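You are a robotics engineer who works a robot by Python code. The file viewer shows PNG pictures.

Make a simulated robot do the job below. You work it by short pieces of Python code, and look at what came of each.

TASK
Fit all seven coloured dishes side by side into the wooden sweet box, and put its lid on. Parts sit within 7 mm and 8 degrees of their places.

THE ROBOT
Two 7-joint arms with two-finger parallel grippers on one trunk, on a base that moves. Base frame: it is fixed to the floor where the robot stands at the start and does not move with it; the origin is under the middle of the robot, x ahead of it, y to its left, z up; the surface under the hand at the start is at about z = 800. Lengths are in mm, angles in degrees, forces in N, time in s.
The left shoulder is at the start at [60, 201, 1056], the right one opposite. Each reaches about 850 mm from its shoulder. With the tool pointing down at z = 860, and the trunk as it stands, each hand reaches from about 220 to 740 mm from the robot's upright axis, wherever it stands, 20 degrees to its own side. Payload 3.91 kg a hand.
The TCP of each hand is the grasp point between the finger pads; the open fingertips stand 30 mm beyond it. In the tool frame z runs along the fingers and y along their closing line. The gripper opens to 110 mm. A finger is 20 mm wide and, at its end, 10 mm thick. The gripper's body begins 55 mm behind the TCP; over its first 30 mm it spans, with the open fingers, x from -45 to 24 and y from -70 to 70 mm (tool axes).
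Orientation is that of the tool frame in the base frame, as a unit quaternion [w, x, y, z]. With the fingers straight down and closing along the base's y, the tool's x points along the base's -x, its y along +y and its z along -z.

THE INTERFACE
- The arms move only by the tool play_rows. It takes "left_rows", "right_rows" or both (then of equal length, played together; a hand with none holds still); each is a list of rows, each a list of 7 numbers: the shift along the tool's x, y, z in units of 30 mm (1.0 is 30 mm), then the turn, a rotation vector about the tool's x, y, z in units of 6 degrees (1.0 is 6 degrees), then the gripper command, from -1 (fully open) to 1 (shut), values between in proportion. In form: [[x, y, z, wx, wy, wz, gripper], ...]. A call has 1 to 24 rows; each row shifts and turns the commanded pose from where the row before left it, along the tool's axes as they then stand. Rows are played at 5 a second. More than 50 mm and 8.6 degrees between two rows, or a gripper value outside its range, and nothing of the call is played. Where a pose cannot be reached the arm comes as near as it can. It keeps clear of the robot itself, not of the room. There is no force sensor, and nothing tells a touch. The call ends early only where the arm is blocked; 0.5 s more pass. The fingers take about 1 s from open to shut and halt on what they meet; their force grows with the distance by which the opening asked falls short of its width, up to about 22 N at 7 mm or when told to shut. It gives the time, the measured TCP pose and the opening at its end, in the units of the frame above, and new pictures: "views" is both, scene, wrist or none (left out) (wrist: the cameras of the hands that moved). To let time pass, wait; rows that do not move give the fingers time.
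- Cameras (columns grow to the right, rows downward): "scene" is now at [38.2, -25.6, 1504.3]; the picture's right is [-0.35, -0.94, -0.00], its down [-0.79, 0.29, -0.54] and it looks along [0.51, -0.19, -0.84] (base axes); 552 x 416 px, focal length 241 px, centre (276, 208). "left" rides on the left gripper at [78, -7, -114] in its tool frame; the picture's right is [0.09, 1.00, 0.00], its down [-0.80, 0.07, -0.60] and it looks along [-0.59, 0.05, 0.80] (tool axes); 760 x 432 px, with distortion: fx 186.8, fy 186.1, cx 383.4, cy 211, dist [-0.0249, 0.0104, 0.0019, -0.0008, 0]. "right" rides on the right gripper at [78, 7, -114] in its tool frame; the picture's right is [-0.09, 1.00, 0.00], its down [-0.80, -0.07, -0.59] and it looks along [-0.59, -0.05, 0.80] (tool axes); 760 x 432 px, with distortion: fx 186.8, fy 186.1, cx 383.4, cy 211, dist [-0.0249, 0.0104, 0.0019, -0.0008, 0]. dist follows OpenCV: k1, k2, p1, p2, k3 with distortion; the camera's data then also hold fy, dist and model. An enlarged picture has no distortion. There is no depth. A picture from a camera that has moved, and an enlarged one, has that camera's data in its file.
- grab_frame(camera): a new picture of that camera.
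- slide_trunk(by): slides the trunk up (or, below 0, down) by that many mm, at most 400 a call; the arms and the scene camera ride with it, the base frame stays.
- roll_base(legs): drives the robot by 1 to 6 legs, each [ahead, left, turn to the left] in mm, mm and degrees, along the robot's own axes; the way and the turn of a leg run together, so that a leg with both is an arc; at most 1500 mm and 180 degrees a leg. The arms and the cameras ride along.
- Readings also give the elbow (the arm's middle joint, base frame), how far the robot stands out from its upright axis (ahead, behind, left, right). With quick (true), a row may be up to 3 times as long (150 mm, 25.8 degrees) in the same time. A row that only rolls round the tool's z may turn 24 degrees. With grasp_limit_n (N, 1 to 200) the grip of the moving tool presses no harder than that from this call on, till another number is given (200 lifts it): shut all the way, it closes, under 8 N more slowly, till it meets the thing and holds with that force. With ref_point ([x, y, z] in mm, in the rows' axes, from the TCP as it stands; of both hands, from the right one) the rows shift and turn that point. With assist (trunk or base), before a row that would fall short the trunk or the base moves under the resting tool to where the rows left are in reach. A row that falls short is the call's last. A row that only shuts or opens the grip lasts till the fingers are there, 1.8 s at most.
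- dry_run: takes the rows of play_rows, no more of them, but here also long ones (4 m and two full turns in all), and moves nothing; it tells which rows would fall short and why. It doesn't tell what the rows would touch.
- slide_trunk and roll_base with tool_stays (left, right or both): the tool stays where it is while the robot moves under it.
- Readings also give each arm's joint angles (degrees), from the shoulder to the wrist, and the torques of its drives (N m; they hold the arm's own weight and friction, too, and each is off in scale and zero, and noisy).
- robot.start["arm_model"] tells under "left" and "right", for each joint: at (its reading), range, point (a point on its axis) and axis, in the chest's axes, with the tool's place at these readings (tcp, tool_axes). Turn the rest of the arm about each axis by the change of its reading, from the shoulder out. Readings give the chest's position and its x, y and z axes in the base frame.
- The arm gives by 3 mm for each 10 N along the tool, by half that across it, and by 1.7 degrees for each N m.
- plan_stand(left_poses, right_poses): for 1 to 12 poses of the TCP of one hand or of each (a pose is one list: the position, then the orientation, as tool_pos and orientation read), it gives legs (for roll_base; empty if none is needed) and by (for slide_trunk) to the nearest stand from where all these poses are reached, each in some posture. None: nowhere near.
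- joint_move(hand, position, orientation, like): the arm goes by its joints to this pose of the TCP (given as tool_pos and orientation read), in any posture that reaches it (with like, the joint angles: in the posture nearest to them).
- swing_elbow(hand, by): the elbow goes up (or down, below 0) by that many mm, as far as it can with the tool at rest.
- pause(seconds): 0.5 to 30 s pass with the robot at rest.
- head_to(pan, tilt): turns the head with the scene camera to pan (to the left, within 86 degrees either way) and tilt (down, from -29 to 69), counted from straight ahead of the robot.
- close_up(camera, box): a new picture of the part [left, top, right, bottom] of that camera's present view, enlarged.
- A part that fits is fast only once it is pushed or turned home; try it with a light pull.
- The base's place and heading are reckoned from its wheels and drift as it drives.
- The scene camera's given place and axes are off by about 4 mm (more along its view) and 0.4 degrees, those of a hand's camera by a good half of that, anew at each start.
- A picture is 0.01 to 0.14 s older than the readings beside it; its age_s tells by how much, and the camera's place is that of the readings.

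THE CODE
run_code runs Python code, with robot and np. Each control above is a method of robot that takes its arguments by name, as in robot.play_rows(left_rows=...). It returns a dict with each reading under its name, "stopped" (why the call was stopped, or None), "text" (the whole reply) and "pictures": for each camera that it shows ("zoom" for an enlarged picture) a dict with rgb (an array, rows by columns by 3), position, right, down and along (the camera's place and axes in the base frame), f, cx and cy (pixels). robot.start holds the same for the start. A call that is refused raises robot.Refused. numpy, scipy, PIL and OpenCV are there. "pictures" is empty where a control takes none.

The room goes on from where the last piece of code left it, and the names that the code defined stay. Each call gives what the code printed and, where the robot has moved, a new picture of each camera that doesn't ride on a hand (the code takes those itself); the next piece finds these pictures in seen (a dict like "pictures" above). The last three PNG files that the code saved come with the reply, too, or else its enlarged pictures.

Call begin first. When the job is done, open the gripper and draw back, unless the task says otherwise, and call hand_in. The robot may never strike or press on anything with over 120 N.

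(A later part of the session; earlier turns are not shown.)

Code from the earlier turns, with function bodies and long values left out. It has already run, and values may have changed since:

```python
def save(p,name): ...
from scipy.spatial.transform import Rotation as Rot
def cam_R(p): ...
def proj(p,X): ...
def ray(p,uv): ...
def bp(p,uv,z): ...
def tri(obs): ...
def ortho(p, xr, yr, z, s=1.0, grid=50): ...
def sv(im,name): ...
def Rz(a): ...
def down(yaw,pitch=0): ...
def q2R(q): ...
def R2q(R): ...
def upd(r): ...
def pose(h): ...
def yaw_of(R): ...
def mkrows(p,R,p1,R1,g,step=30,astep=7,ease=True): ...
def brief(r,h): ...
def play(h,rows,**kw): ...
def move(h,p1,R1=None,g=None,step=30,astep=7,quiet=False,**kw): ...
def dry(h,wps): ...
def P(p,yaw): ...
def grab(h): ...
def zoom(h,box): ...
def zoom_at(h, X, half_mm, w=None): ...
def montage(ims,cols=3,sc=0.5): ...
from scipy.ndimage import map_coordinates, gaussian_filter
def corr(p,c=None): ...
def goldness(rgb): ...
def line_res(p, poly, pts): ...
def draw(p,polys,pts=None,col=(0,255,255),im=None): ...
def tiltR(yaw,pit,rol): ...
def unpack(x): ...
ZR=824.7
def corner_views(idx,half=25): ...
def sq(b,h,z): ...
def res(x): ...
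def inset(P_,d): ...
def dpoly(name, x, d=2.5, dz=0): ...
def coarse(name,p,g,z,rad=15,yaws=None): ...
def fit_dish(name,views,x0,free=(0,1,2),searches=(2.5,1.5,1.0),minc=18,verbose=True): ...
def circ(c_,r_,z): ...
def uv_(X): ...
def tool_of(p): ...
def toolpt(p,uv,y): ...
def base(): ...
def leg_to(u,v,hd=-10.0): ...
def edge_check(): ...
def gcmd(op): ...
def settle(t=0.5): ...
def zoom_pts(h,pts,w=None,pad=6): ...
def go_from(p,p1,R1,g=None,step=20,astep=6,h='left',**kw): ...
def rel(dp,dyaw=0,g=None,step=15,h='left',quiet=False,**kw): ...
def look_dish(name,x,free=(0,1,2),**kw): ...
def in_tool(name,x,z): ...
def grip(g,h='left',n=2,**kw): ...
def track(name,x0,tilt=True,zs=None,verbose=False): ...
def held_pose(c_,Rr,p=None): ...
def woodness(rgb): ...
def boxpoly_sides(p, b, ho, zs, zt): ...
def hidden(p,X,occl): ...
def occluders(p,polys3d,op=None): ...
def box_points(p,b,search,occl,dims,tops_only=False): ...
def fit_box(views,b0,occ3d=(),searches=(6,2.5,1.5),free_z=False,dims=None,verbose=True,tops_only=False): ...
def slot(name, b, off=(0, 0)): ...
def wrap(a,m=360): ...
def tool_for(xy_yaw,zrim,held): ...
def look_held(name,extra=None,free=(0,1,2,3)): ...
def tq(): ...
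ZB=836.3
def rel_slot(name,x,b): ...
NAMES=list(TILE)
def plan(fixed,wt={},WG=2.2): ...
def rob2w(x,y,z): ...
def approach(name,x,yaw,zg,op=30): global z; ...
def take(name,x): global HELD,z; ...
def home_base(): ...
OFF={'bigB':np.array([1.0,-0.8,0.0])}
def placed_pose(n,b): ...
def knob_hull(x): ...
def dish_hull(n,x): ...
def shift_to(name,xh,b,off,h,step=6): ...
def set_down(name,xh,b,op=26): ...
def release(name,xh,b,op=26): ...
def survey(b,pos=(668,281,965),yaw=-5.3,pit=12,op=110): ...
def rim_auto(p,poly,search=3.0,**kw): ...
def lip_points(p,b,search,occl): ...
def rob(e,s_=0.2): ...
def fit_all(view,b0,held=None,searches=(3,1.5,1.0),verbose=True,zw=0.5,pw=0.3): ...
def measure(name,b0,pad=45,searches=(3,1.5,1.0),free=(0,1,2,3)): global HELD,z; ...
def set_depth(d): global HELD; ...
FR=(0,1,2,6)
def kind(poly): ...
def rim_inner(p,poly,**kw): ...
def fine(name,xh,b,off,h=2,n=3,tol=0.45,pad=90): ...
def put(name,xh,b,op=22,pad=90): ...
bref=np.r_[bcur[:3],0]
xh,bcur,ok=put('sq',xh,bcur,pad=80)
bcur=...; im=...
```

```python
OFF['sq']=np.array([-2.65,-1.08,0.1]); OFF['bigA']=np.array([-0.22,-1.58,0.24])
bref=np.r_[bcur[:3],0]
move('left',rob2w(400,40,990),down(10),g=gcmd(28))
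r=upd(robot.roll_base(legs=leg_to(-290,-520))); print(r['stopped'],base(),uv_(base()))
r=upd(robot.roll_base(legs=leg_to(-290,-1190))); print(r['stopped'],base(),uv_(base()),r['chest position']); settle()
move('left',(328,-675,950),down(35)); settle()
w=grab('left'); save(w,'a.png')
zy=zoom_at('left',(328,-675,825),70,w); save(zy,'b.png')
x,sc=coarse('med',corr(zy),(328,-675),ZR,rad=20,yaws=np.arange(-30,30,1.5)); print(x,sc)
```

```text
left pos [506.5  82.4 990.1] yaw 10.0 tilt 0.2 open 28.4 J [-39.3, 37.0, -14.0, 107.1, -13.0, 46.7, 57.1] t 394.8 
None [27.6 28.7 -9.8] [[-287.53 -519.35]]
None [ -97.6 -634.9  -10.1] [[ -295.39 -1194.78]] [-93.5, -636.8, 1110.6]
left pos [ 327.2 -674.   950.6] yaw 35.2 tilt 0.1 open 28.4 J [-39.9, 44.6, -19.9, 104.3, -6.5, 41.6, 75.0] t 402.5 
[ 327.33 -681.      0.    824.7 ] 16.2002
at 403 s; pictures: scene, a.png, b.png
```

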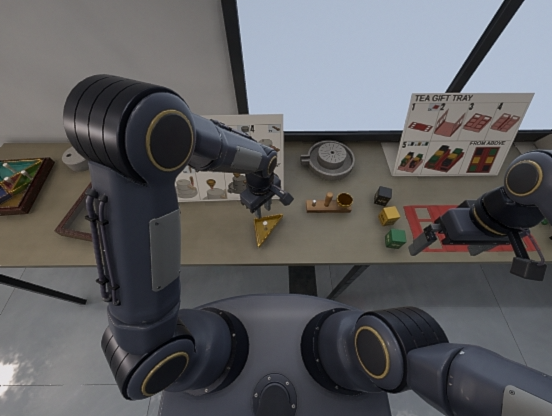

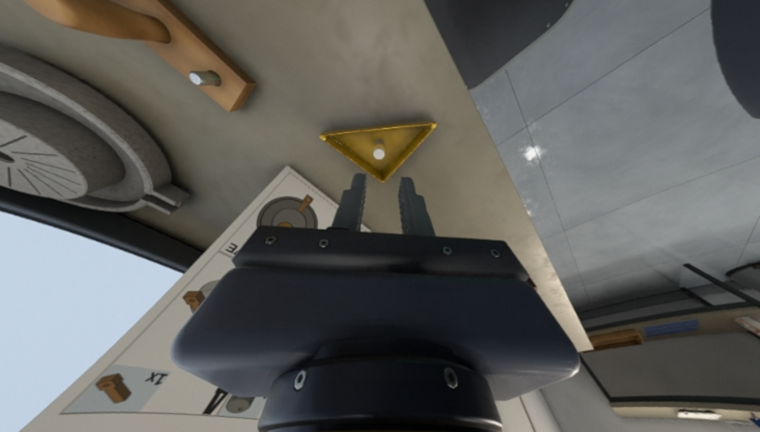

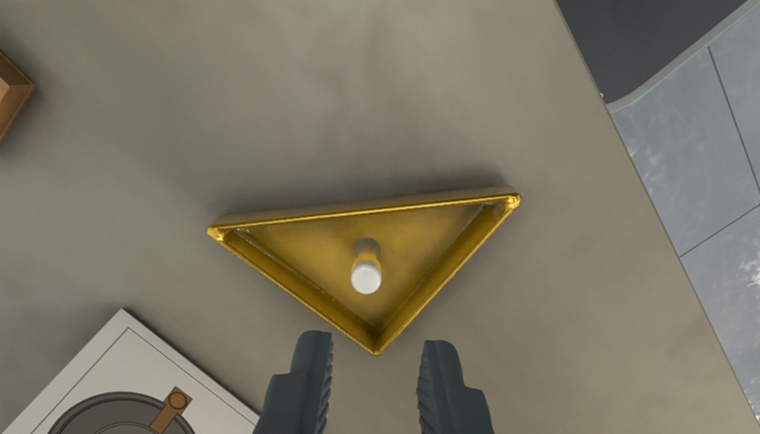

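```python
def rim_outer(p,poly,search=3.0,n_per_mm=0.4,margin=9,minc=25):
    if 'gold' not in p: p['gold']=gaussian_filter(goldness(p['rgb']),0.6)
    g=p['gold']; Hh,Ww=g.shape; out=[]; occ=occluders(p,[])
    for i in range(len(poly)):
        a,b=poly[i],poly[(i+1)%len(poly)]; L=np.linalg.norm(b-a); t=(b-a)/L; nout=np.array([t[1],-t[0],0])
        if (p['position']-a)@nout>-3: continue
        for s in np.linspace(margin,L-margin,max(3,int((L-2*margin)*n_per_mm))):
            X=a+t*s; u0=proj(p,X)[0]
            if not(6<u0[0]<Ww-6 and 6<u0[1]<Hh-6) or hidden(p,X,occ) or hidden(p,X+3*nout,occ): continue
            d=proj(p,X+t)[0]-u0; d/=np.linalg.norm(d); nn=np.array([-d[1],d[0]])
            if (proj(p,X+nout)[0]-u0)@nn<0: nn=-nn
            v=X-p['position']; m=np.cross(v,t); m/=np.linalg.norm(m); sc=abs((proj(p,X+m)[0]-u0)@nn)
            ks=np.arange(-search*sc,(search+3.5)*sc,0.25)
            pr=np.mean([map_coordinates(g,[u0[1]+nn[1]*ks+d[1]*o,u0[0]+nn[0]*ks+d[0]*o],order=1,mode='nearest') for o in(-2,-1,0,1,2)],0)
            lo=pr[-4:].mean()
            if pr.max()-lo<minc: continue
            j=np.where(pr>lo+min(0.4*(pr.max()-lo),35))[0][-1]
            out.append((i,u0+nn*(ks[j]+0.125-1.4*sc),0))
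    return out
_rim_auto=rim_auto
def rim_points(p,poly,search=3.0,**kw):
    return rim_outer(p,poly,search=search) if kind(poly)=='med' else _rim_auto(p,poly,search=search,**kw)
xm,ims=fit_dish('med',[zy],x,searches=(4,2.5,1.5)); sv(ims[0],'a.png')
print(dry('left',[((xm[0],xm[1],950),down(xm[2]+45)),((xm[0],xm[1],855),down(xm[2]+45))]))
xm,im=approach('med',xm,xm[2]+45,854,op=28); sv(im,'b.png')
```

```text
med fit [ 327.15 -680.14    0.61  824.7     0.      0.      0.  ] med res 0.06 n/side [[33, 0, 27]]
every row is in reach
med fit [ 327.1  -680.14    0.68  824.7     0.      0.      0.  ] med res 0.05 n/side [[33, 0, 29]]
left pos [ 328.  -680.2  888.7] yaw 45.6 tilt 0.2 open 28.4 J [-38.9, 54.0, -21.2, 104.0, -2.2, 32.8, 82.5] t 404.8 
med fit [ 327.79 -680.74    0.57  824.7     0.      0.      0.  ] med res 0.05 n/side [[19, 0, 19]]
  in tool [-0.21 -0.53 64.2 ]
left pos [ 329.2 -680.3  851.9] yaw 45.6 tilt 0.2 open 28.4 J [-36.8, 59.1, -20.4, 103.1, -1.6, 28.2, 82.0] t 407.2 
med fit [ 327.38 -681.78    0.52  824.7     0.      0.      0.  ] med res 0.06 n/side [[18, 0, 17]]
  in tool [ 1.08 -0.07 28.14]
at 408 s; pictures: scene, a.png, b.png
```

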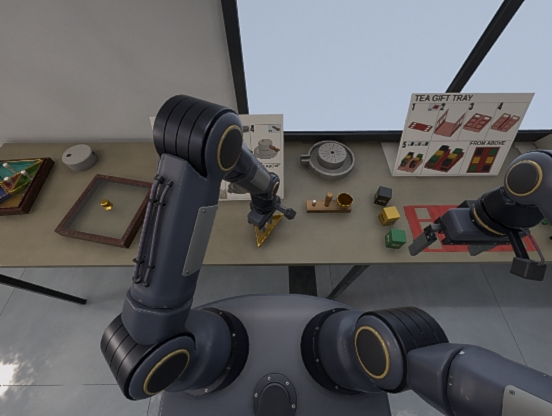

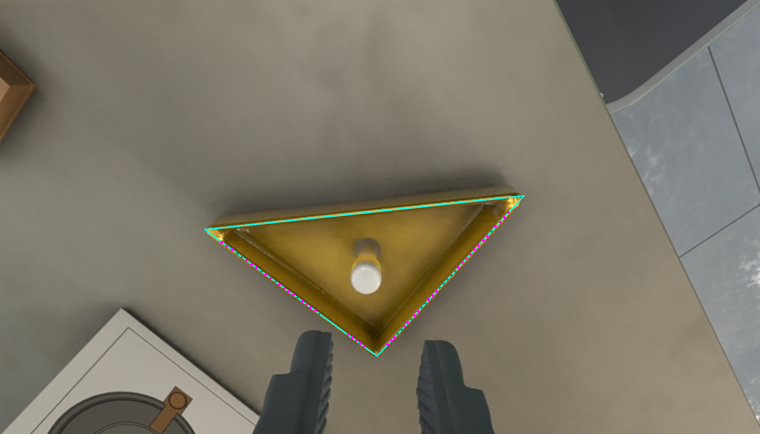

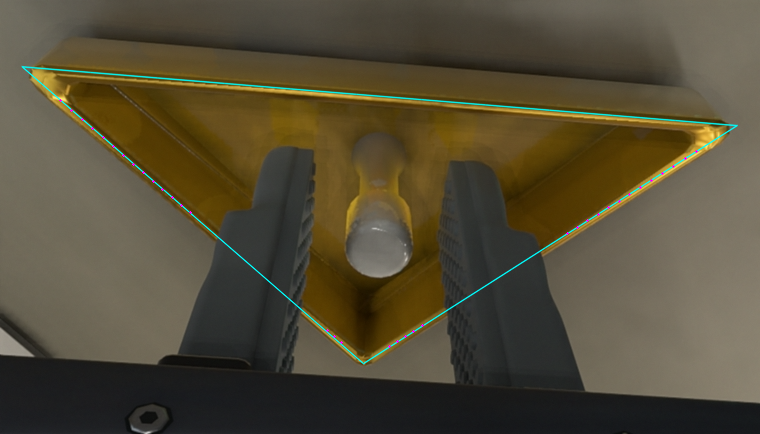

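```python
grip(1.0,n=1); r=settle(1.5); print(r['left_opening'])
xm,z,im0=look_dish('med',xm); HELD=in_tool('med',xm,z); print(HELD[0])
ims=[im0]
for dz,st in ((4,3),(10,4),(30,10)):
    rel((0,0,dz),step=st); settle()
    xm,z,im,w=look_held('med',free=(0,1,2)); ims.append(im)
    if np.linalg.norm(in_tool('med',xm,z)[0]-HELD[0])>1: print('MOVED'); break
sv(montage(ims,2,1),'a.png'); zref=zoom('left',[300,120,470,215]); save(zref,'b.png')
```

```text
left pos [ 328.1 -680.   853.1] yaw 45.6 tilt 0.5 open 13.2 J [-37.2, 58.9, -20.7, 103.5, -1.7, 27.7, 82.2] t 408.4 
13.2
med fit [ 327.47 -680.47    0.6   824.7     0.      0.      0.  ] med res 0.03 n/side [[17, 0, 18]]
[ 1.15 -0.07 28.6 ]
left pos [ 329.  -680.6  857.3] yaw 45.6 tilt 0.5 open 13.2 J [-37.5, 58.3, -20.8, 103.6, -1.7, 28.1, 82.2] t 411.2 
med fit [ 328.09 -682.1     0.88  828.27    0.      0.      0.  ] med res 0.03 n/side [[16, 0, 18]]
  in tool [ 1.16 -0.1  28.6 ] was [ 1.15 -0.07 28.6 ] tool [ 328.63 -681.21  856.87]
left pos [ 329.3 -680.3  867.6] yaw 45.6 tilt 0.5 open 13.2 J [-38.1, 56.9, -21.1, 103.9, -1.8, 29.4, 82.2] t 413.2 
med fit [ 327.25 -681.43    0.75  838.73    0.      0.      0.  ] med res 0.03 n/side [[16, 0, 18]]
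  in tool [ 1.17 -0.07 28.6 ] was [ 1.15 -0.07 28.6 ] tool [ 327.78 -680.61  867.33]
left pos [ 328.3 -680.5  897.4] yaw 45.4 tilt 0.3 open 13.2 J [-40.0, 52.7, -22.0, 104.3, -2.0, 33.5, 82.4] t 415.2 
med fit [ 327.69 -681.1     0.8   869.18    0.      0.      0.  ] med res 0.03 n/side [[16, 0, 18]]
  in tool [ 1.2 -0.1 28.6] was [ 1.15 -0.07 28.6 ] tool [ 328.24 -680.18  897.78]
at 416 s; pictures: scene, a.png, b.png
```

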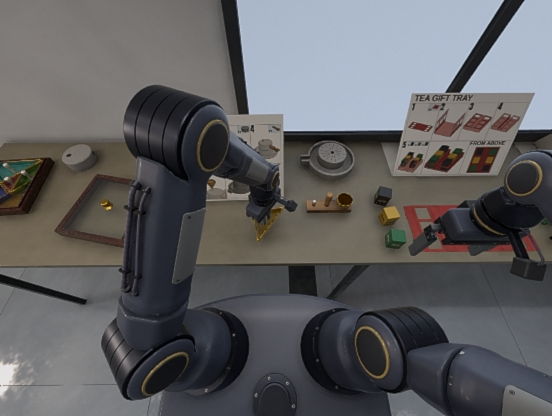

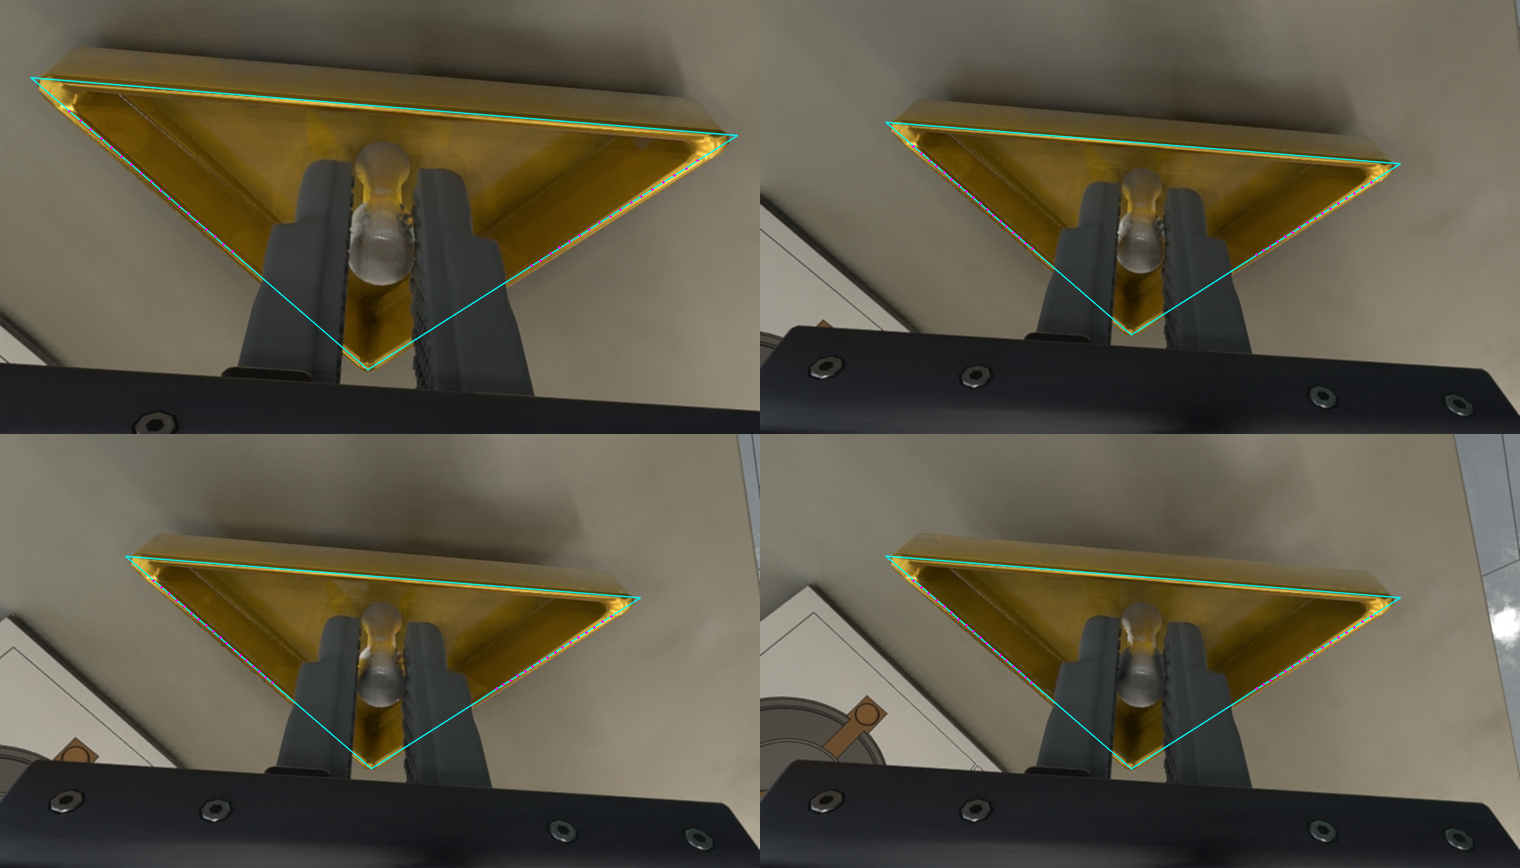

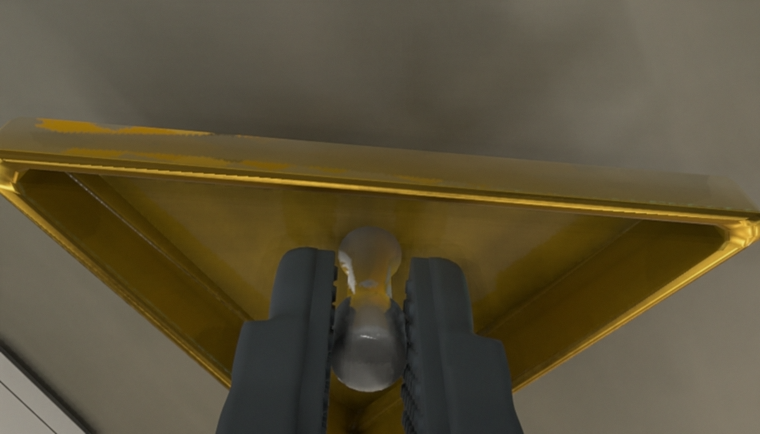

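```python
HELD=in_tool('med',xm,z)
rel((0,0,70),step=20)
move('left',rob2w(385,40,990),down(20),step=20)
r=upd(robot.roll_base(legs=leg_to(-290,-450))); print(r['stopped'],base(),uv_(base()))
home_base()
tp,tR=tool_for(slot('med',bref,(-0.3,-0.3)),ZB+85,HELD); print(tp,yaw_of(tR))
print(dry('left',[((510,130,985),down(-60)),((520,110,960),tR),(tp,tR),(tp-[0,0,85],tR)]))
```

```text
left pos [ 328.5 -679.   967.8] yaw 45.5 tilt 0.3 open 13.2 J [-44.0, 43.7, -24.0, 103.2, -3.0, 44.1, 83.1] t 417.5 
left pos [ 289.5 -663.4  991. ] yaw 20.0 tilt 0.3 open 13.2 J [-43.4, 35.2, -18.5, 110.9, -9.9, 45.1, 65.1] t 419.4 
None [ 37.8  99.7 -10.2] [[-289.84 -447.64]]
None [110.5 119.3  -9.8] [[-221.64 -415.69]] [112.1, 115.6, 1109.7]
[592.57 209.17 949.9 ] -140.34059765028576
every row is in reach
at 425 s; pictures: scene
```

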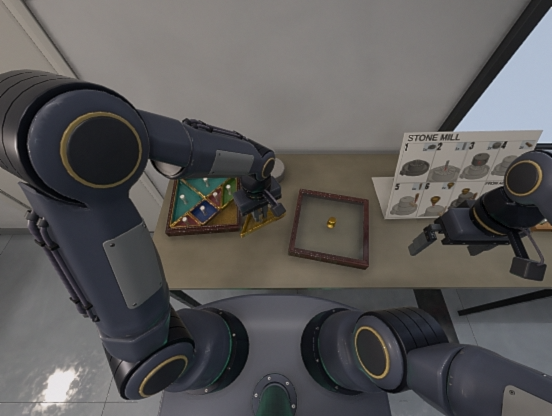

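```python
move('left',(530,150,980),down(-60),astep=5)
move('left',(560,160,950),tR,astep=5); settle()
xm,z,im,w=look_held('med',free=(0,1,2)); sv(im,'a.png')
print(np.degrees(Rot.from_matrix(in_tool('med',xm,z)[1]@HELD[1].T).as_rotvec()))
save(w,'b.png')
```

```text
left pos [531.  151.2 979.1] yaw -59.7 tilt 0.2 open 13.2 J [-19.0, 31.7, -1.1, 111.5, -25.8, 46.3, -12.1] t 429.7 
left pos [558.9 159.9 950. ] yaw -140.5 tilt 0.3 open 13.2 J [-2.0, 38.1, 15.3, 107.7, -40.4, 48.3, -85.1] t 434.0 
med fit [559.23 159.99 174.53 920.54   0.     0.     0.  ] med res 0.06 n/side [[16, 0, 18]]
  in tool [ 1.42 -0.34 28.6 ] was [ 1.2 -0.1 28.6] tool [558.23 158.74 949.13]
[ 0.31 -0.57  0.23]
at 435 s; pictures: scene, a.png, b.png
```

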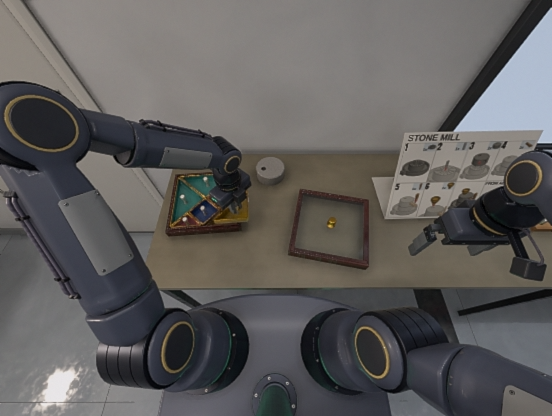

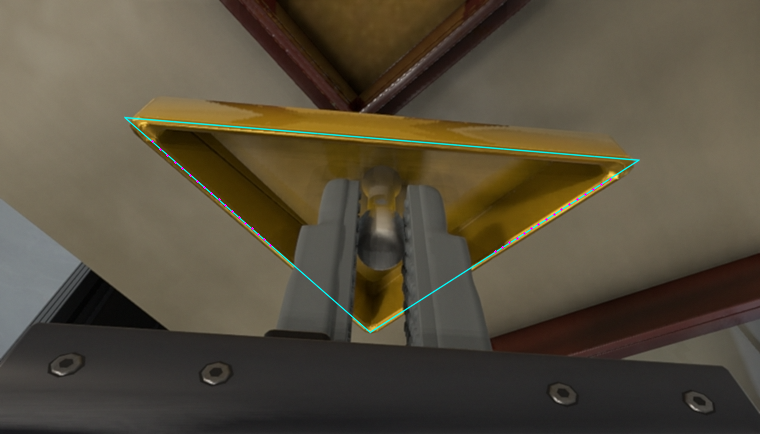

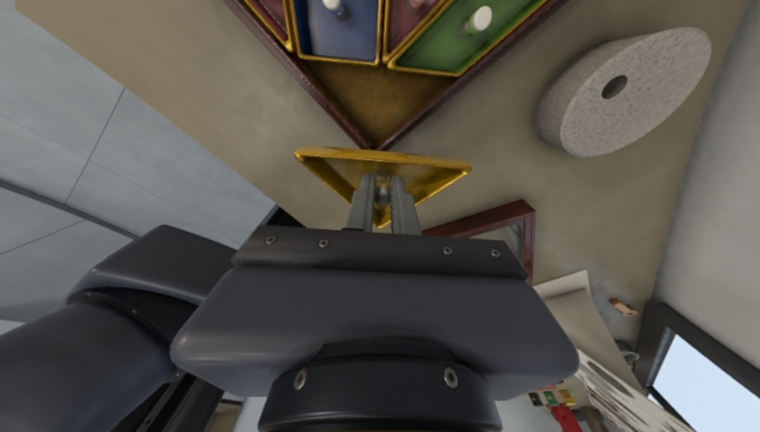

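```python
HELD=(np.array([1.1,-0.17,28.6]),HELD[1])
def measure2(name,b0,pad=90,searches=(3,1.5,1.0)):
    global z
    w=grab('left'); xh=held_pose(*HELD,p=w)
    pts=np.r_[dpoly(name,xh,d=-8),dpoly(name,np.r_[slot(name,b0),ZB],d=-20),circ(slot(name,b0),pad+50,ZB)]
    uv=proj(corr(w),pts); l,t=np.maximum(uv.min(0),0); r_,b_=np.minimum(uv.max(0),[760,240])
    z=zoom('left',[l,t,r_,b_]); xh=held_pose(*HELD,p=z)
    b,im=fit_all(z,b0,(name,xh),searches=searches)
    print('  offset from slot',rel_slot(name,xh,b),'height %.1f'%(xh[3]-ZB-b[3]))
    return xh,b,im
move('left',tp,tR,step=15); settle()
xh,bcur,im1=measure2('med',bref,searches=(8,5,2.5,1.5,1)); bref=np.r_[bcur[:3],0]
shift_to('med',xh,bcur,(-0.3,-0.3),45,step=12)
xh,bcur,im=measure2('med',bref)
shift_to('med',xh,bcur,(-0.3,-0.3),30,step=6)
xh,bcur,im=measure2('med',bref); sv(im1,'a.png'); sv(im,'b.png')
```

```text
left pos [592.8 209.9 949.1] yaw -140.4 tilt 0.5 open 13.2 J [6.0, 37.1, 15.3, 104.0, -39.2, 49.5, -95.5] t 436.2 
assembly [674.35 275.39  -5.37  -6.34] sd [0.05 0.05 0.02 0.13] med res 0.15 [39, 3, 12, 5] lip 0 {'bigB': [4, 50, 0], 'bigA': [1, 50, 0], 's1': [24, 0, 18], 'par': [19, 26, 16], 's2': [19, 3, 19], 'sq': [20, 0, 20]}
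  offset from slot [-0.59 -0.09  0.15] height 89.8
left pos [594.1 209.7 905.4] yaw -140.4 tilt 0.4 open 13.2 J [6.0, 42.6, 12.3, 104.4, -43.1, 43.4, -92.8] t 438.5 
assembly [675.9  271.24  -5.26  -0.35] sd [0.03 0.03 0.02 0.06] med res 0.12 [26, 35, 0, 0] lip 0 {'bigB': [1, 50, 0], 'bigA': [0, 50, 1], 's1': [23, 19, 19], 'par': [19, 32, 19, 32], 's2': [19, 29, 19], 'sq': [20, 20, 20, 20]}
  offset from slot [ 1.8  -4.33  0.09] height 40.8
left pos [593.9 205.1 895.4] yaw -140.4 tilt 0.4 open 13.2 J [5.4, 44.4, 11.6, 104.0, -43.9, 42.2, -91.8] t 440.5 
assembly [676.15 270.78  -5.22  -2.23] sd [0.03 0.03 0.02 0.06] med res 0.14 [25, 30, 0, 0] lip 0 {'bigB': [0, 47, 0], 'bigA': [0, 31, 0], 's1': [23, 19, 19], 'par': [16, 32, 19, 30], 's2': [19, 29, 19], 'sq': [20, 20, 20, 20]}
  offset from slot [ 0.45 -0.44  0.06] height 30.5
at 441 s; pictures: scene, a.png, b.png
```

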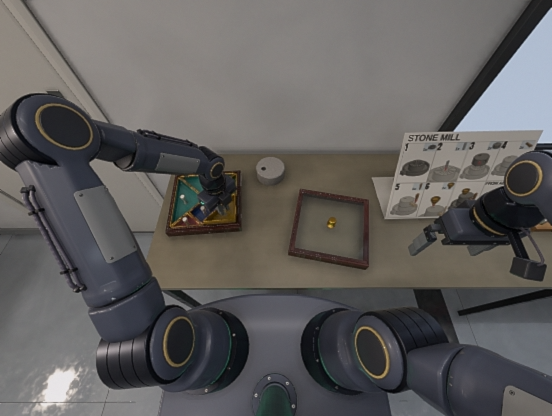

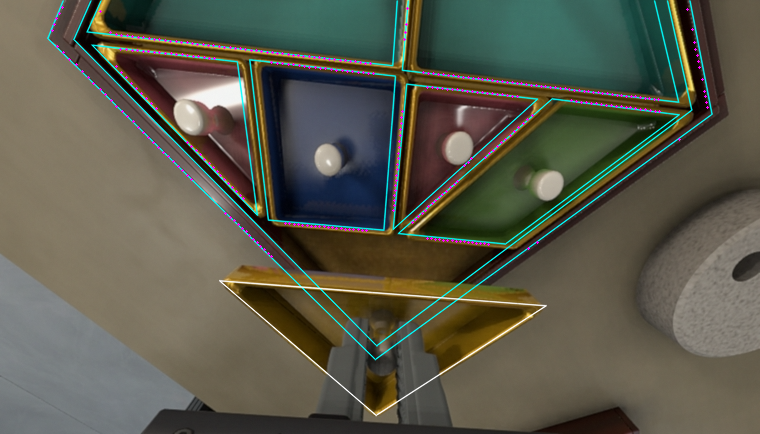

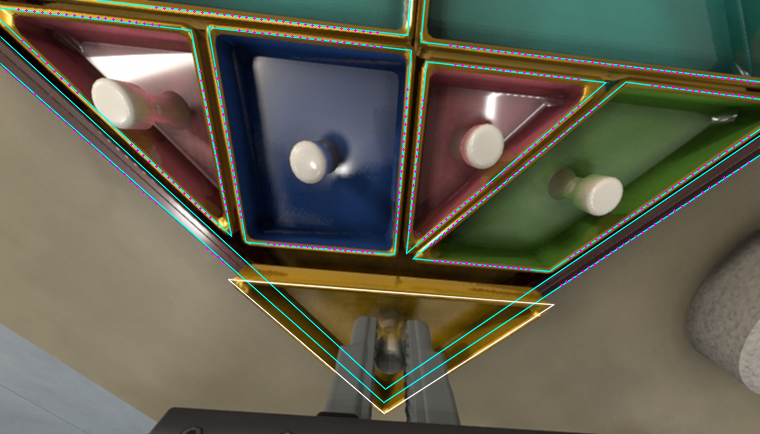

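```python
bref=np.r_[bcur[:3],0]; tq()
for h in (27,21,12,3):
    shift_to('med',xh,bcur,(-0.35,-0.35),h,step=4); tq()
    xh,bcur,im=measure2('med',bref)
    if xh[3]-ZB-bcur[3]>h+2: print('held up'); break
sv(im,'b.png'); save(zoom_pts('left',dpoly('med',xh,d=-12)),'a.png')
```

```text
torques [-7.16, -17.01, 2.56, -1.75, -0.12, -0.19, -0.02]
left pos [596.1 206.1 890.2] yaw -140.4 tilt 0.4 open 13.2 J [5.5, 44.9, 11.4, 103.8, -44.2, 41.8, -91.7] t 441.6 
   torques [-6.82, -17.3, 2.49, -1.78, -0.18, -0.19, 0.0]
assembly [675.74 270.31  -5.28  -0.42] sd [0.03 0.03 0.02 0.06] med res 0.13 [25, 31, 0, 0] lip 0 {'bigB': [0, 47, 0], 'bigA': [0, 31, 0], 's1': [22, 19, 18], 'par': [16, 32, 19, 31], 's2': [19, 27, 19], 'sq': [20, 20, 20, 20]}
  offset from slot [-0.13 -0.9   0.08] height 26.5
left pos [596.7 205.5 886.4] yaw -141.0 tilt 0.3 open 13.2 J [5.5, 45.7, 11.2, 103.5, -44.6, 41.4, -91.9] t 443.1 
   torques [-6.88, -17.42, 2.4, -1.55, -0.17, -0.18, -0.1]
assembly [675.82 270.56  -5.24  -1.94] sd [0.03 0.03 0.02 0.06] med res 0.13 [26, 30, 0, 0] lip 0 {'bigB': [0, 45, 0], 'bigA': [0, 29, 0], 's1': [20, 19, 16], 'par': [15, 32, 19, 29], 's2': [19, 29, 19], 'sq': [20, 20, 20, 20]}
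  offset from slot [-0.9  -0.03 -0.45] height 21.6
left pos [596.1 207.  877. ] yaw -140.4 tilt 0.4 open 13.2 J [5.5, 46.8, 10.4, 103.6, -45.3, 40.2, -90.9] t 445.3 
   torques [-7.44, -17.29, 2.24, -1.69, -0.17, -0.13, -0.08]
assembly [675.74 271.46  -5.2   -1.71] sd [0.04 0.03 0.03 0.06] med res 0.13 [26, 27, 0, 0] lip 0 {'bigB': [0, 42, 0], 'bigA': [0, 15, 0], 's1': [17, 19, 8], 'par': [12, 32, 0, 27], 's2': [19, 30, 19], 'sq': [20, 20, 0, 20]}
  offset from slot [ 0.18 -0.9  -0.  ] height 12.2
left pos [595.2 205.6 866.8] yaw -140.4 tilt 0.4 open 13.2 J [5.3, 48.3, 9.7, 103.2, -46.1, 39.0, -90.2] t 447.3 
   torques [-6.9, -17.82, 2.62, -1.53, -0.14, -0.16, -0.03]
assembly [675.68 272.14  -5.17  -1.57] sd [0.04 0.03 0.03 0.06] med res 0.13 [47, 46, 0, 0] lip 0 {'bigB': [0, 39, 0], 'bigA': [0, 3, 0], 's1': [15, 19, 0], 'par': [8, 32, 0, 24], 's2': [19, 30, 19], 'sq': [20, 20, 0, 20]}
  offset from slot [-0.78  0.27 -0.01] height 2.4
at 448 s; pictures: scene, b.png, a.png
```

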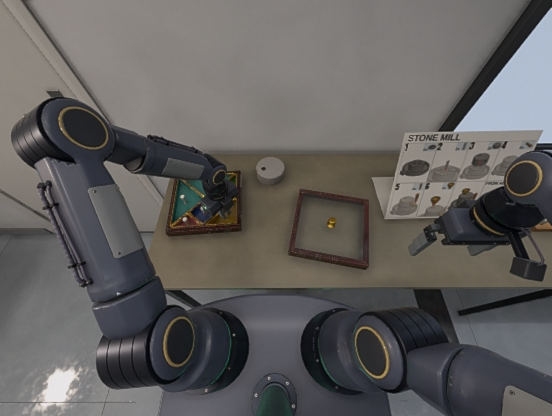

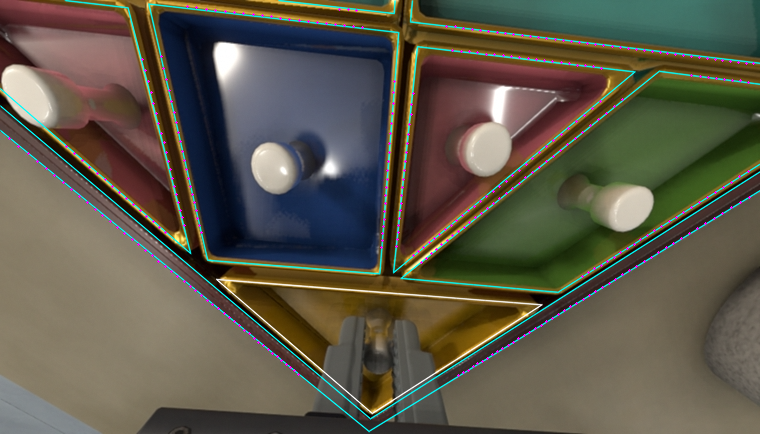

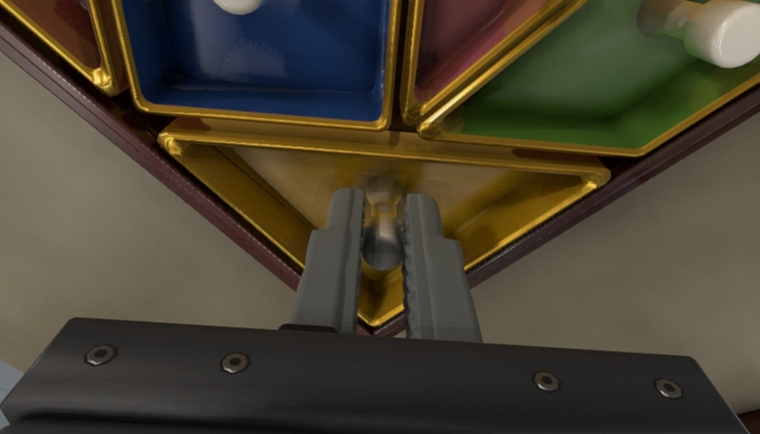

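```python
rel((0,0,-3.0),step=2); settle(); tq()
xh,bcur,im=measure2('med',bref)
if abs(xh[3]-ZB-bcur[3])<1.4:
    release('med',xh,bcur,op=22)
    move('left',(640,250,975),down(-70),quiet=True)
    medoff=OFF.pop('med')
    bcur,out,im,zs1=survey(bref,pos=(690,265,975),pit=12); sv(im,'a.png'); save(zs1,'b.png')
    sv(draw(corr(zs1),[dpoly(n,np.r_[slot(n,bcur),ZB+bcur[3]]) for n in NAMES]),'a.png')
```

```text
left pos [596.6 203.9 865. ] yaw -140.5 tilt 0.3 open 13.2 J [5.4, 48.6, 9.7, 102.9, -46.0, 39.2, -90.4] t 448.9 
   torques [-7.69, -16.28, 2.0, -1.02, -0.13, -0.46, 0.0]
assembly [675.77 271.1   -5.22  -0.74] sd [0.04 0.03 0.03 0.06] med res 0.11 [47, 46, 0, 0] lip 0 {'bigB': [0, 38, 0], 'bigA': [0, 5, 0], 's1': [15, 19, 0], 'par': [8, 32, 0, 24], 's2': [19, 30, 19], 'sq': [20, 20, 0, 20]}
  offset from slot [-1.1  -0.15  0.03] height 1.3
left pos [595.1 205.  863.8] yaw -140.4 tilt 0.4 open 22.3 J [5.1, 48.6, 9.3, 103.3, -46.6, 38.3, -89.7] t 450.2 
left pos [595.8 204.2 915.3] yaw -140.4 tilt 0.4 open 22.3 J [5.3, 41.9, 12.9, 103.7, -42.3, 44.9, -92.8] t 452.6 
left pos [690.9 264.8 974.8] yaw -5.4 tilt 12.1 open 109.3 J [-4.5, 48.8, -12.6, 70.0, -10.6, 73.1, 5.9] t 458.9 
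assembly [673.8  271.12  -5.28  -0.13] sd [0.02 0.02 0.01 0.07] med res 0.18 [81, 42, 0, 49] lip 0 {'bigB': [50, 50, 75], 'bigA': [44, 50, 50], 's1': [29, 19, 19], 'par': [19, 32, 19, 2], 's2': [19, 28, 19], 'sq': [20, 20, 20, 20]}
   bigB [ 0.36 -0.62  0.02] was [ 0.37 -0.63  0.  ]
   bigA [-0.36 -1.63  0.27] was [-0.22 -1.58  0.24]
   s1 [-0.8  -1.14 -0.03] was [-0.72 -1.17 -0.03]
   par [-2.49  1.22 -0.49] was [-2.35  1.15 -0.49]
   s2 [-1.74  1.57 -0.04] was [-1.6   1.43 -0.05]
   sq [-2.72 -1.16  0.19] was [-2.65 -1.08  0.1 ]
at 459 s; pictures: scene, b.png, a.png
```

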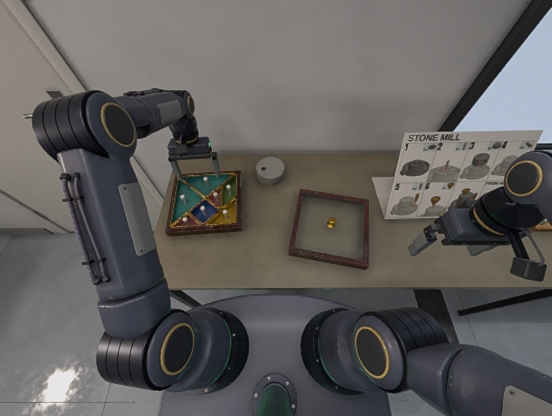

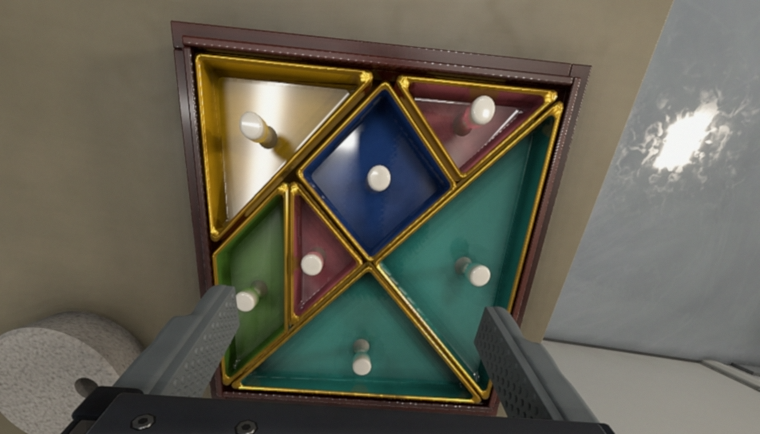

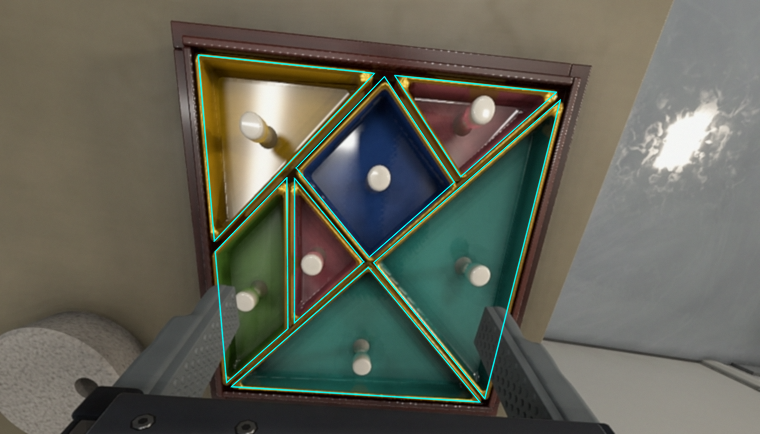

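```python
BFIN=bcur.copy(); bref=np.r_[bcur[:3],0]
LV=[]
for pos,Rr in [((540,-135,1000),tiltR(-21,12,0)),((470,-120,960),tiltR(-21,0,0))]:
    t=dry('left',[(pos,Rr)])
    if 'every row' not in t: print(pos,t); continue
    move('left',pos,Rr); settle()
    w=grab('left'); LV.append((w,zoom_at('left',(510,-140,835),150,w),zoom_at('left',(510,-140,850),25,w)))
sv(montage([v[1]['rgb'] for v in LV]+[v[2]['rgb'] for v in LV],2,1),'a.png')
```

```text
left pos [ 538.4 -137.7 1001.6] yaw -20.9 tilt 12.0 open 109.3 J [-42.1, 71.5, -2.2, 47.7, -6.3, 84.5, 34.0] t 463.4 
left pos [ 470.5 -120.5  959.5] yaw -21.2 tilt 0.2 open 109.3 J [-51.0, 61.1, -5.3, 79.1, -10.6, 55.1, 43.7] t 465.5
at 466 s; pictures: scene, a.png
```

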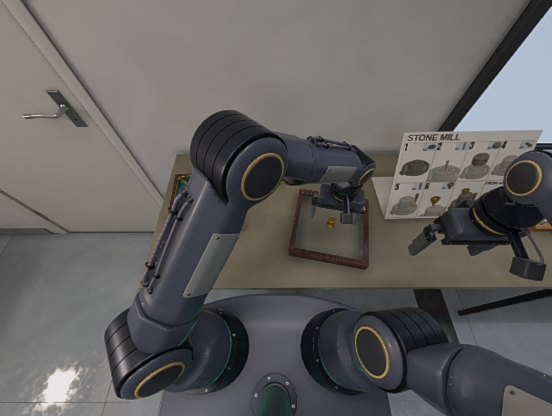

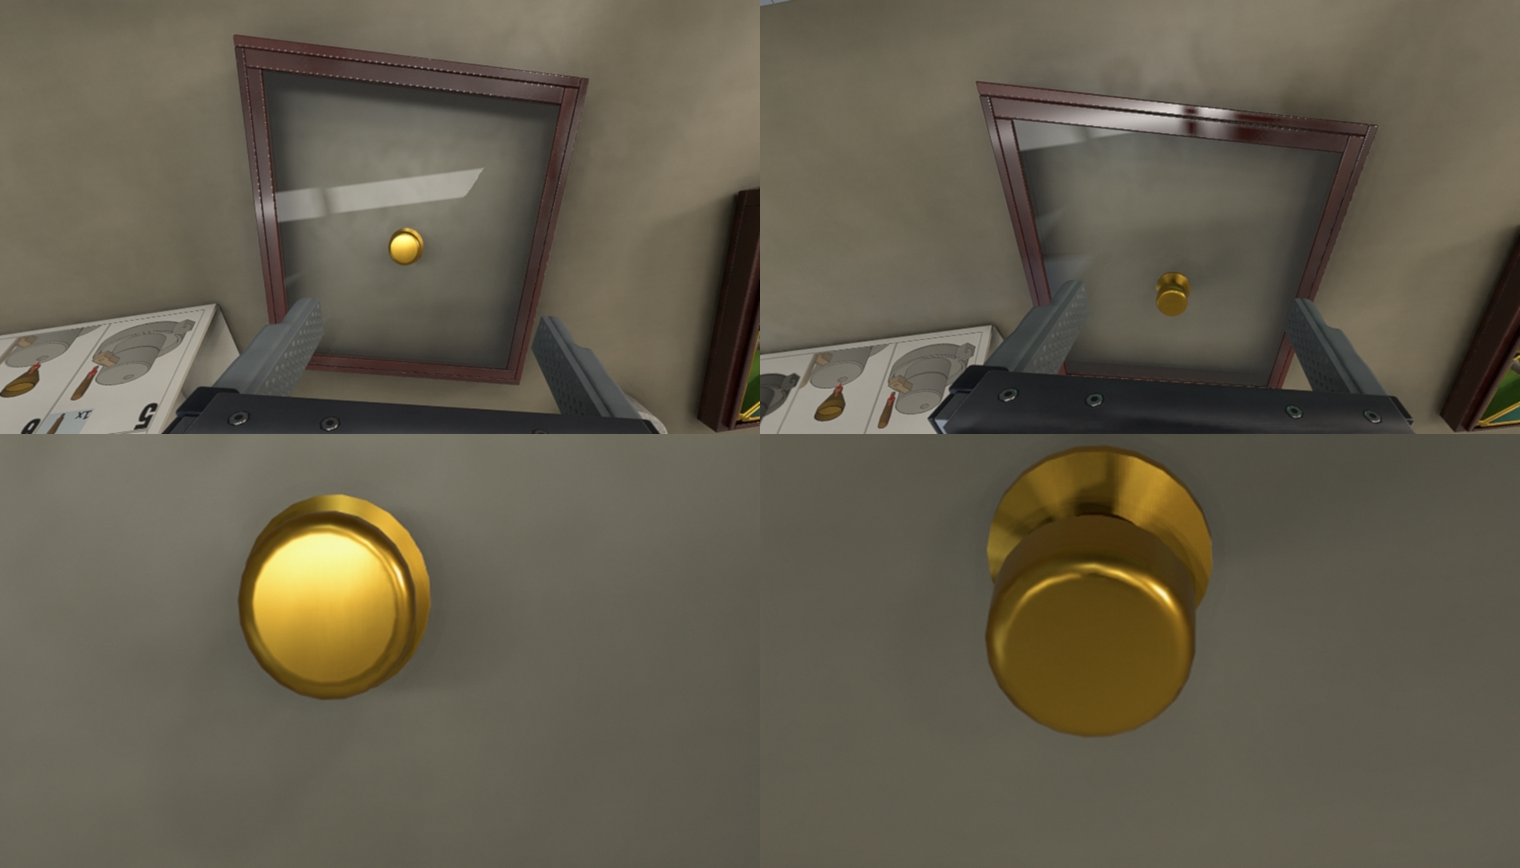

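```python
c0,c1=corr(LV[0][1]),corr(LV[1][1])
A,_=tri([(c0,(234,35)),(c1,(217,81))]); B,_=tri([(c0,(588,79)),(c1,(618,125))]); print(A,B,np.linalg.norm(A-B))
k0,k1=corr(LV[0][2]),corr(LV[1][2])
print(tri([(k0,(327,174)),(k1,(330,211))]),tri([(k0,(340,161)),(k1,(340,116))]))
print('knob dia',210/k1['f']*((np.array([510,-140,862])-k1['position'])@k1['along']))
move('left',(480,20,930),tiltR(-75,-20,0)); settle()
w=grab('left'); save(w,'b.png'); lk=zoom_at('left',(510,-140,848),30,w); lw=zoom_at('left',(510,-100,835),120,w)
sv(montage([lk['rgb'],lw['rgb']],2,1),'a.png')
```

```text
[ 337.8  -214.53  832.34] [428.37  16.66 834.2 ] 248.29530020971217
(array([ 499.29, -143.98,  858.3 ]), [array([3.1, 0. ]), array([-3.7,  0.1])]) (array([ 499.23, -143.76,  832.03]), [array([1.6, 0. ]), array([-1.9,  0. ])])
knob dia 25.891084654780666
left pos [479.4  21.7 930.7] yaw -75.0 tilt 19.7 open 109.3 J [-26.0, 42.5, 4.1, 118.2, -34.6, 15.5, -4.7] t 468.8
at 469 s; pictures: scene, b.png, a.png
```

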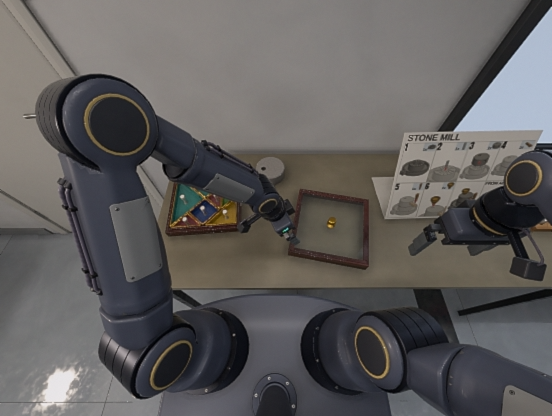

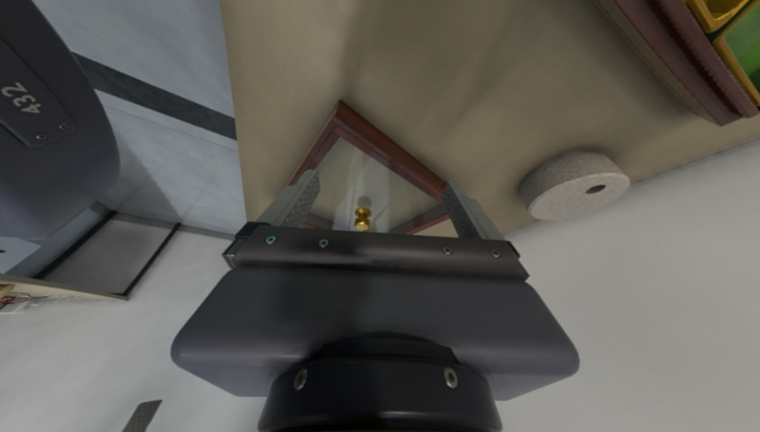

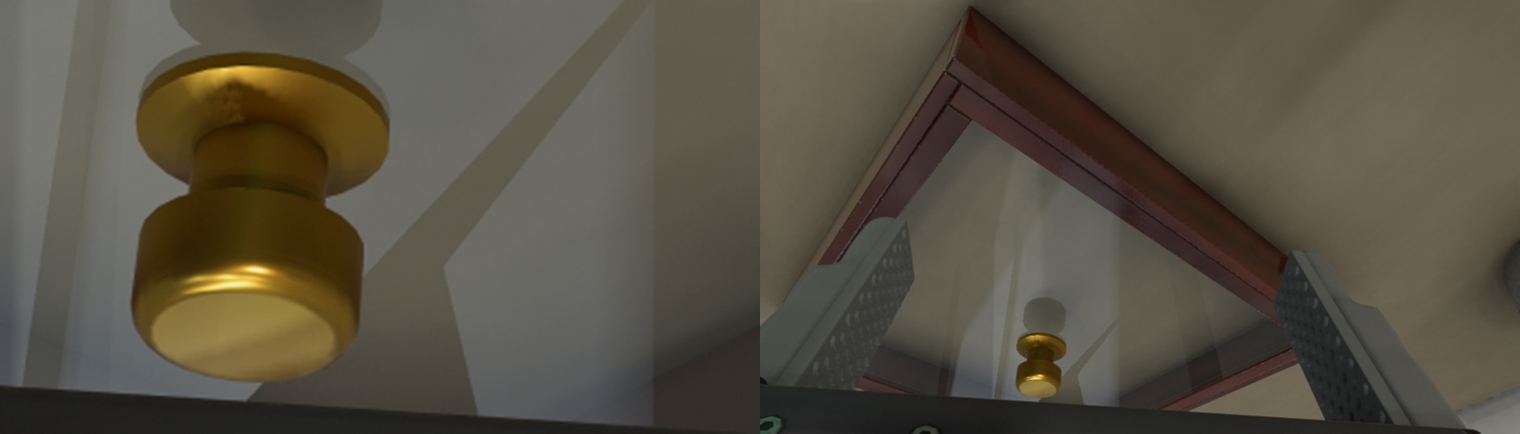

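```python
LD=(124.2,832.8,800.5)
l0=np.array([499.3,-143.9,-21.4,0])
for v in LV: fit_box([v[1]],l0,dims=LD,free_z=True,tops_only=True,searches=(4,2,1.5))
move('left',(485,-40,960),down(-66),g=gcmd(46))
move('left',(499,-144,935),down(-66.4)); settle()
def look_lid(l0,zl=None,free_z=False,searches=(4,2,1.5)):
    global z
    w=grab('left'); dims=(LD[0],LD[1] if zl is None else zl,(LD[1] if zl is None else zl)-32)
    uv=proj(corr(w),sq(l0,135,dims[1])); l,t=np.maximum(uv.min(0),0); r_,b_=np.minimum(uv.max(0),[760,240])
    z=zoom('left',[l,t,r_,b_])
    x,ims=fit_box([z],l0,dims=dims,free_z=free_z,tops_only=True,searches=searches)
    return np.r_[x[:3],dims[1]+x[3],0,0,0],ims[0]
xl,im=look_lid(l0,free_z=True); print(xl,in_tool('',xl,z)[0])
sv(draw(corr(z),[circ(xl,13,860),circ(xl,13,846)],im=im),'a.png')
```

```text
box [ 498.48 -144.54  -21.31    2.25] med res 0.13 [[81, 53, 67, 55]]
box [ 498.73 -143.6   -21.38    0.76] med res 0.10 [[67, 41, 0, 45]]
left pos [486.7 -40.  959.9] yaw -65.9 tilt 0.4 open 45.7 J [-36.8, 52.2, 5.6, 92.9, -24.7, 51.6, 3.2] t 471.7 
left pos [ 497.8 -144.7  934.7] yaw -66.4 tilt 0.3 open 45.7 J [-42.2, 68.6, 6.6, 69.0, -23.4, 59.7, 4.0] t 473.6 
box [ 497.49 -144.06  -21.19    1.31] med res 0.07 [[56, 37, 33, 60]]
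[ 497.49 -144.06  -21.19  834.11    0.      0.      0.  ] [  0.64   1.27 101.35]
at 474 s; pictures: scene, a.png
```

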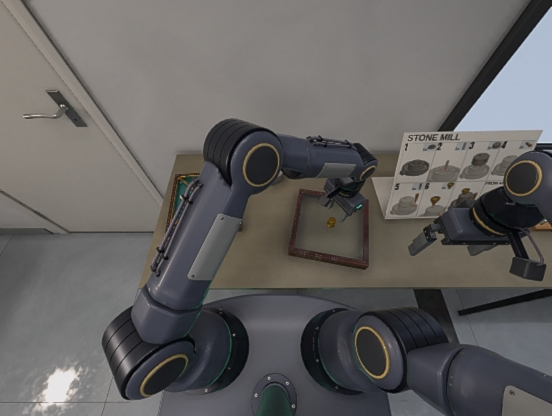

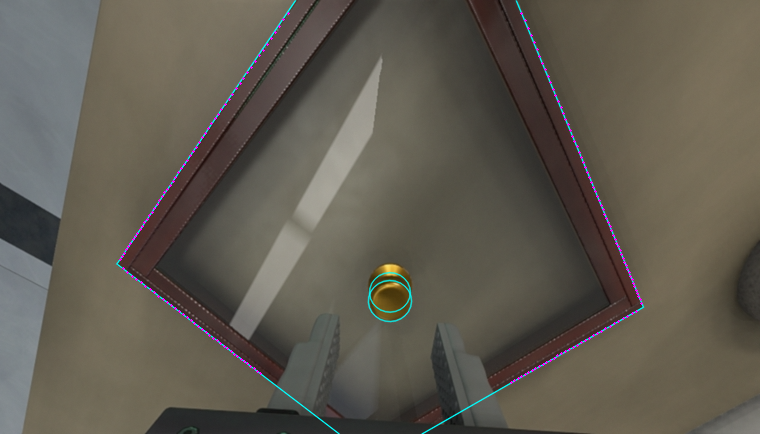

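```python
LD=(124.2,833.7,800.5)
go_from(z,(xl[0],xl[1],895),down(-66.3),step=12); settle()
xl,im=look_lid(xl,free_z=True); print(xl,in_tool('',xl,z)[0])
tp_,_=tool_of(z)
go_from(z,(xl[0],xl[1],xl[3]+35),down(-66.3),step=8); settle()
xl,im=look_lid(xl,free_z=True); print(xl,in_tool('',xl,z)[0])
sv(im,'a.png'); zk=zoom('left',[335,140,435,225]); sv(draw(corr(zk),[circ(xl,13,xl[3]+25),circ(xl,13,xl[3]+12),circ(xl,15,xl[3]-1)]),'b.png')
```

```text
left pos [ 501.  -141.7  895.3] yaw -66.3 tilt 0.5 open 45.7 J [-41.4, 72.1, 5.5, 70.2, -24.4, 54.2, 4.5] t 475.8 
box [ 498.57 -145.32  -21.26    0.07] med res 0.04 [[52, 37, 0, 57]]
[ 498.57 -145.32  -21.26  833.77    0.      0.      0.  ] [-0.05 -1.02 61.45]
left pos [ 498.5 -142.2  869.3] yaw -66.3 tilt 0.3 open 45.7 J [-41.3, 75.2, 4.8, 69.4, -24.9, 52.3, 4.9] t 478.1 
box [ 498.57 -145.32  -68.6    -0.  ] med res 0.00 [[0, 0, 0, 0]]
[ 498.57 -145.32  -68.6   833.7     0.      0.      0.  ] [-1.91 -2.53 35.65]
at 479 s; pictures: scene, a.png, b.png
```

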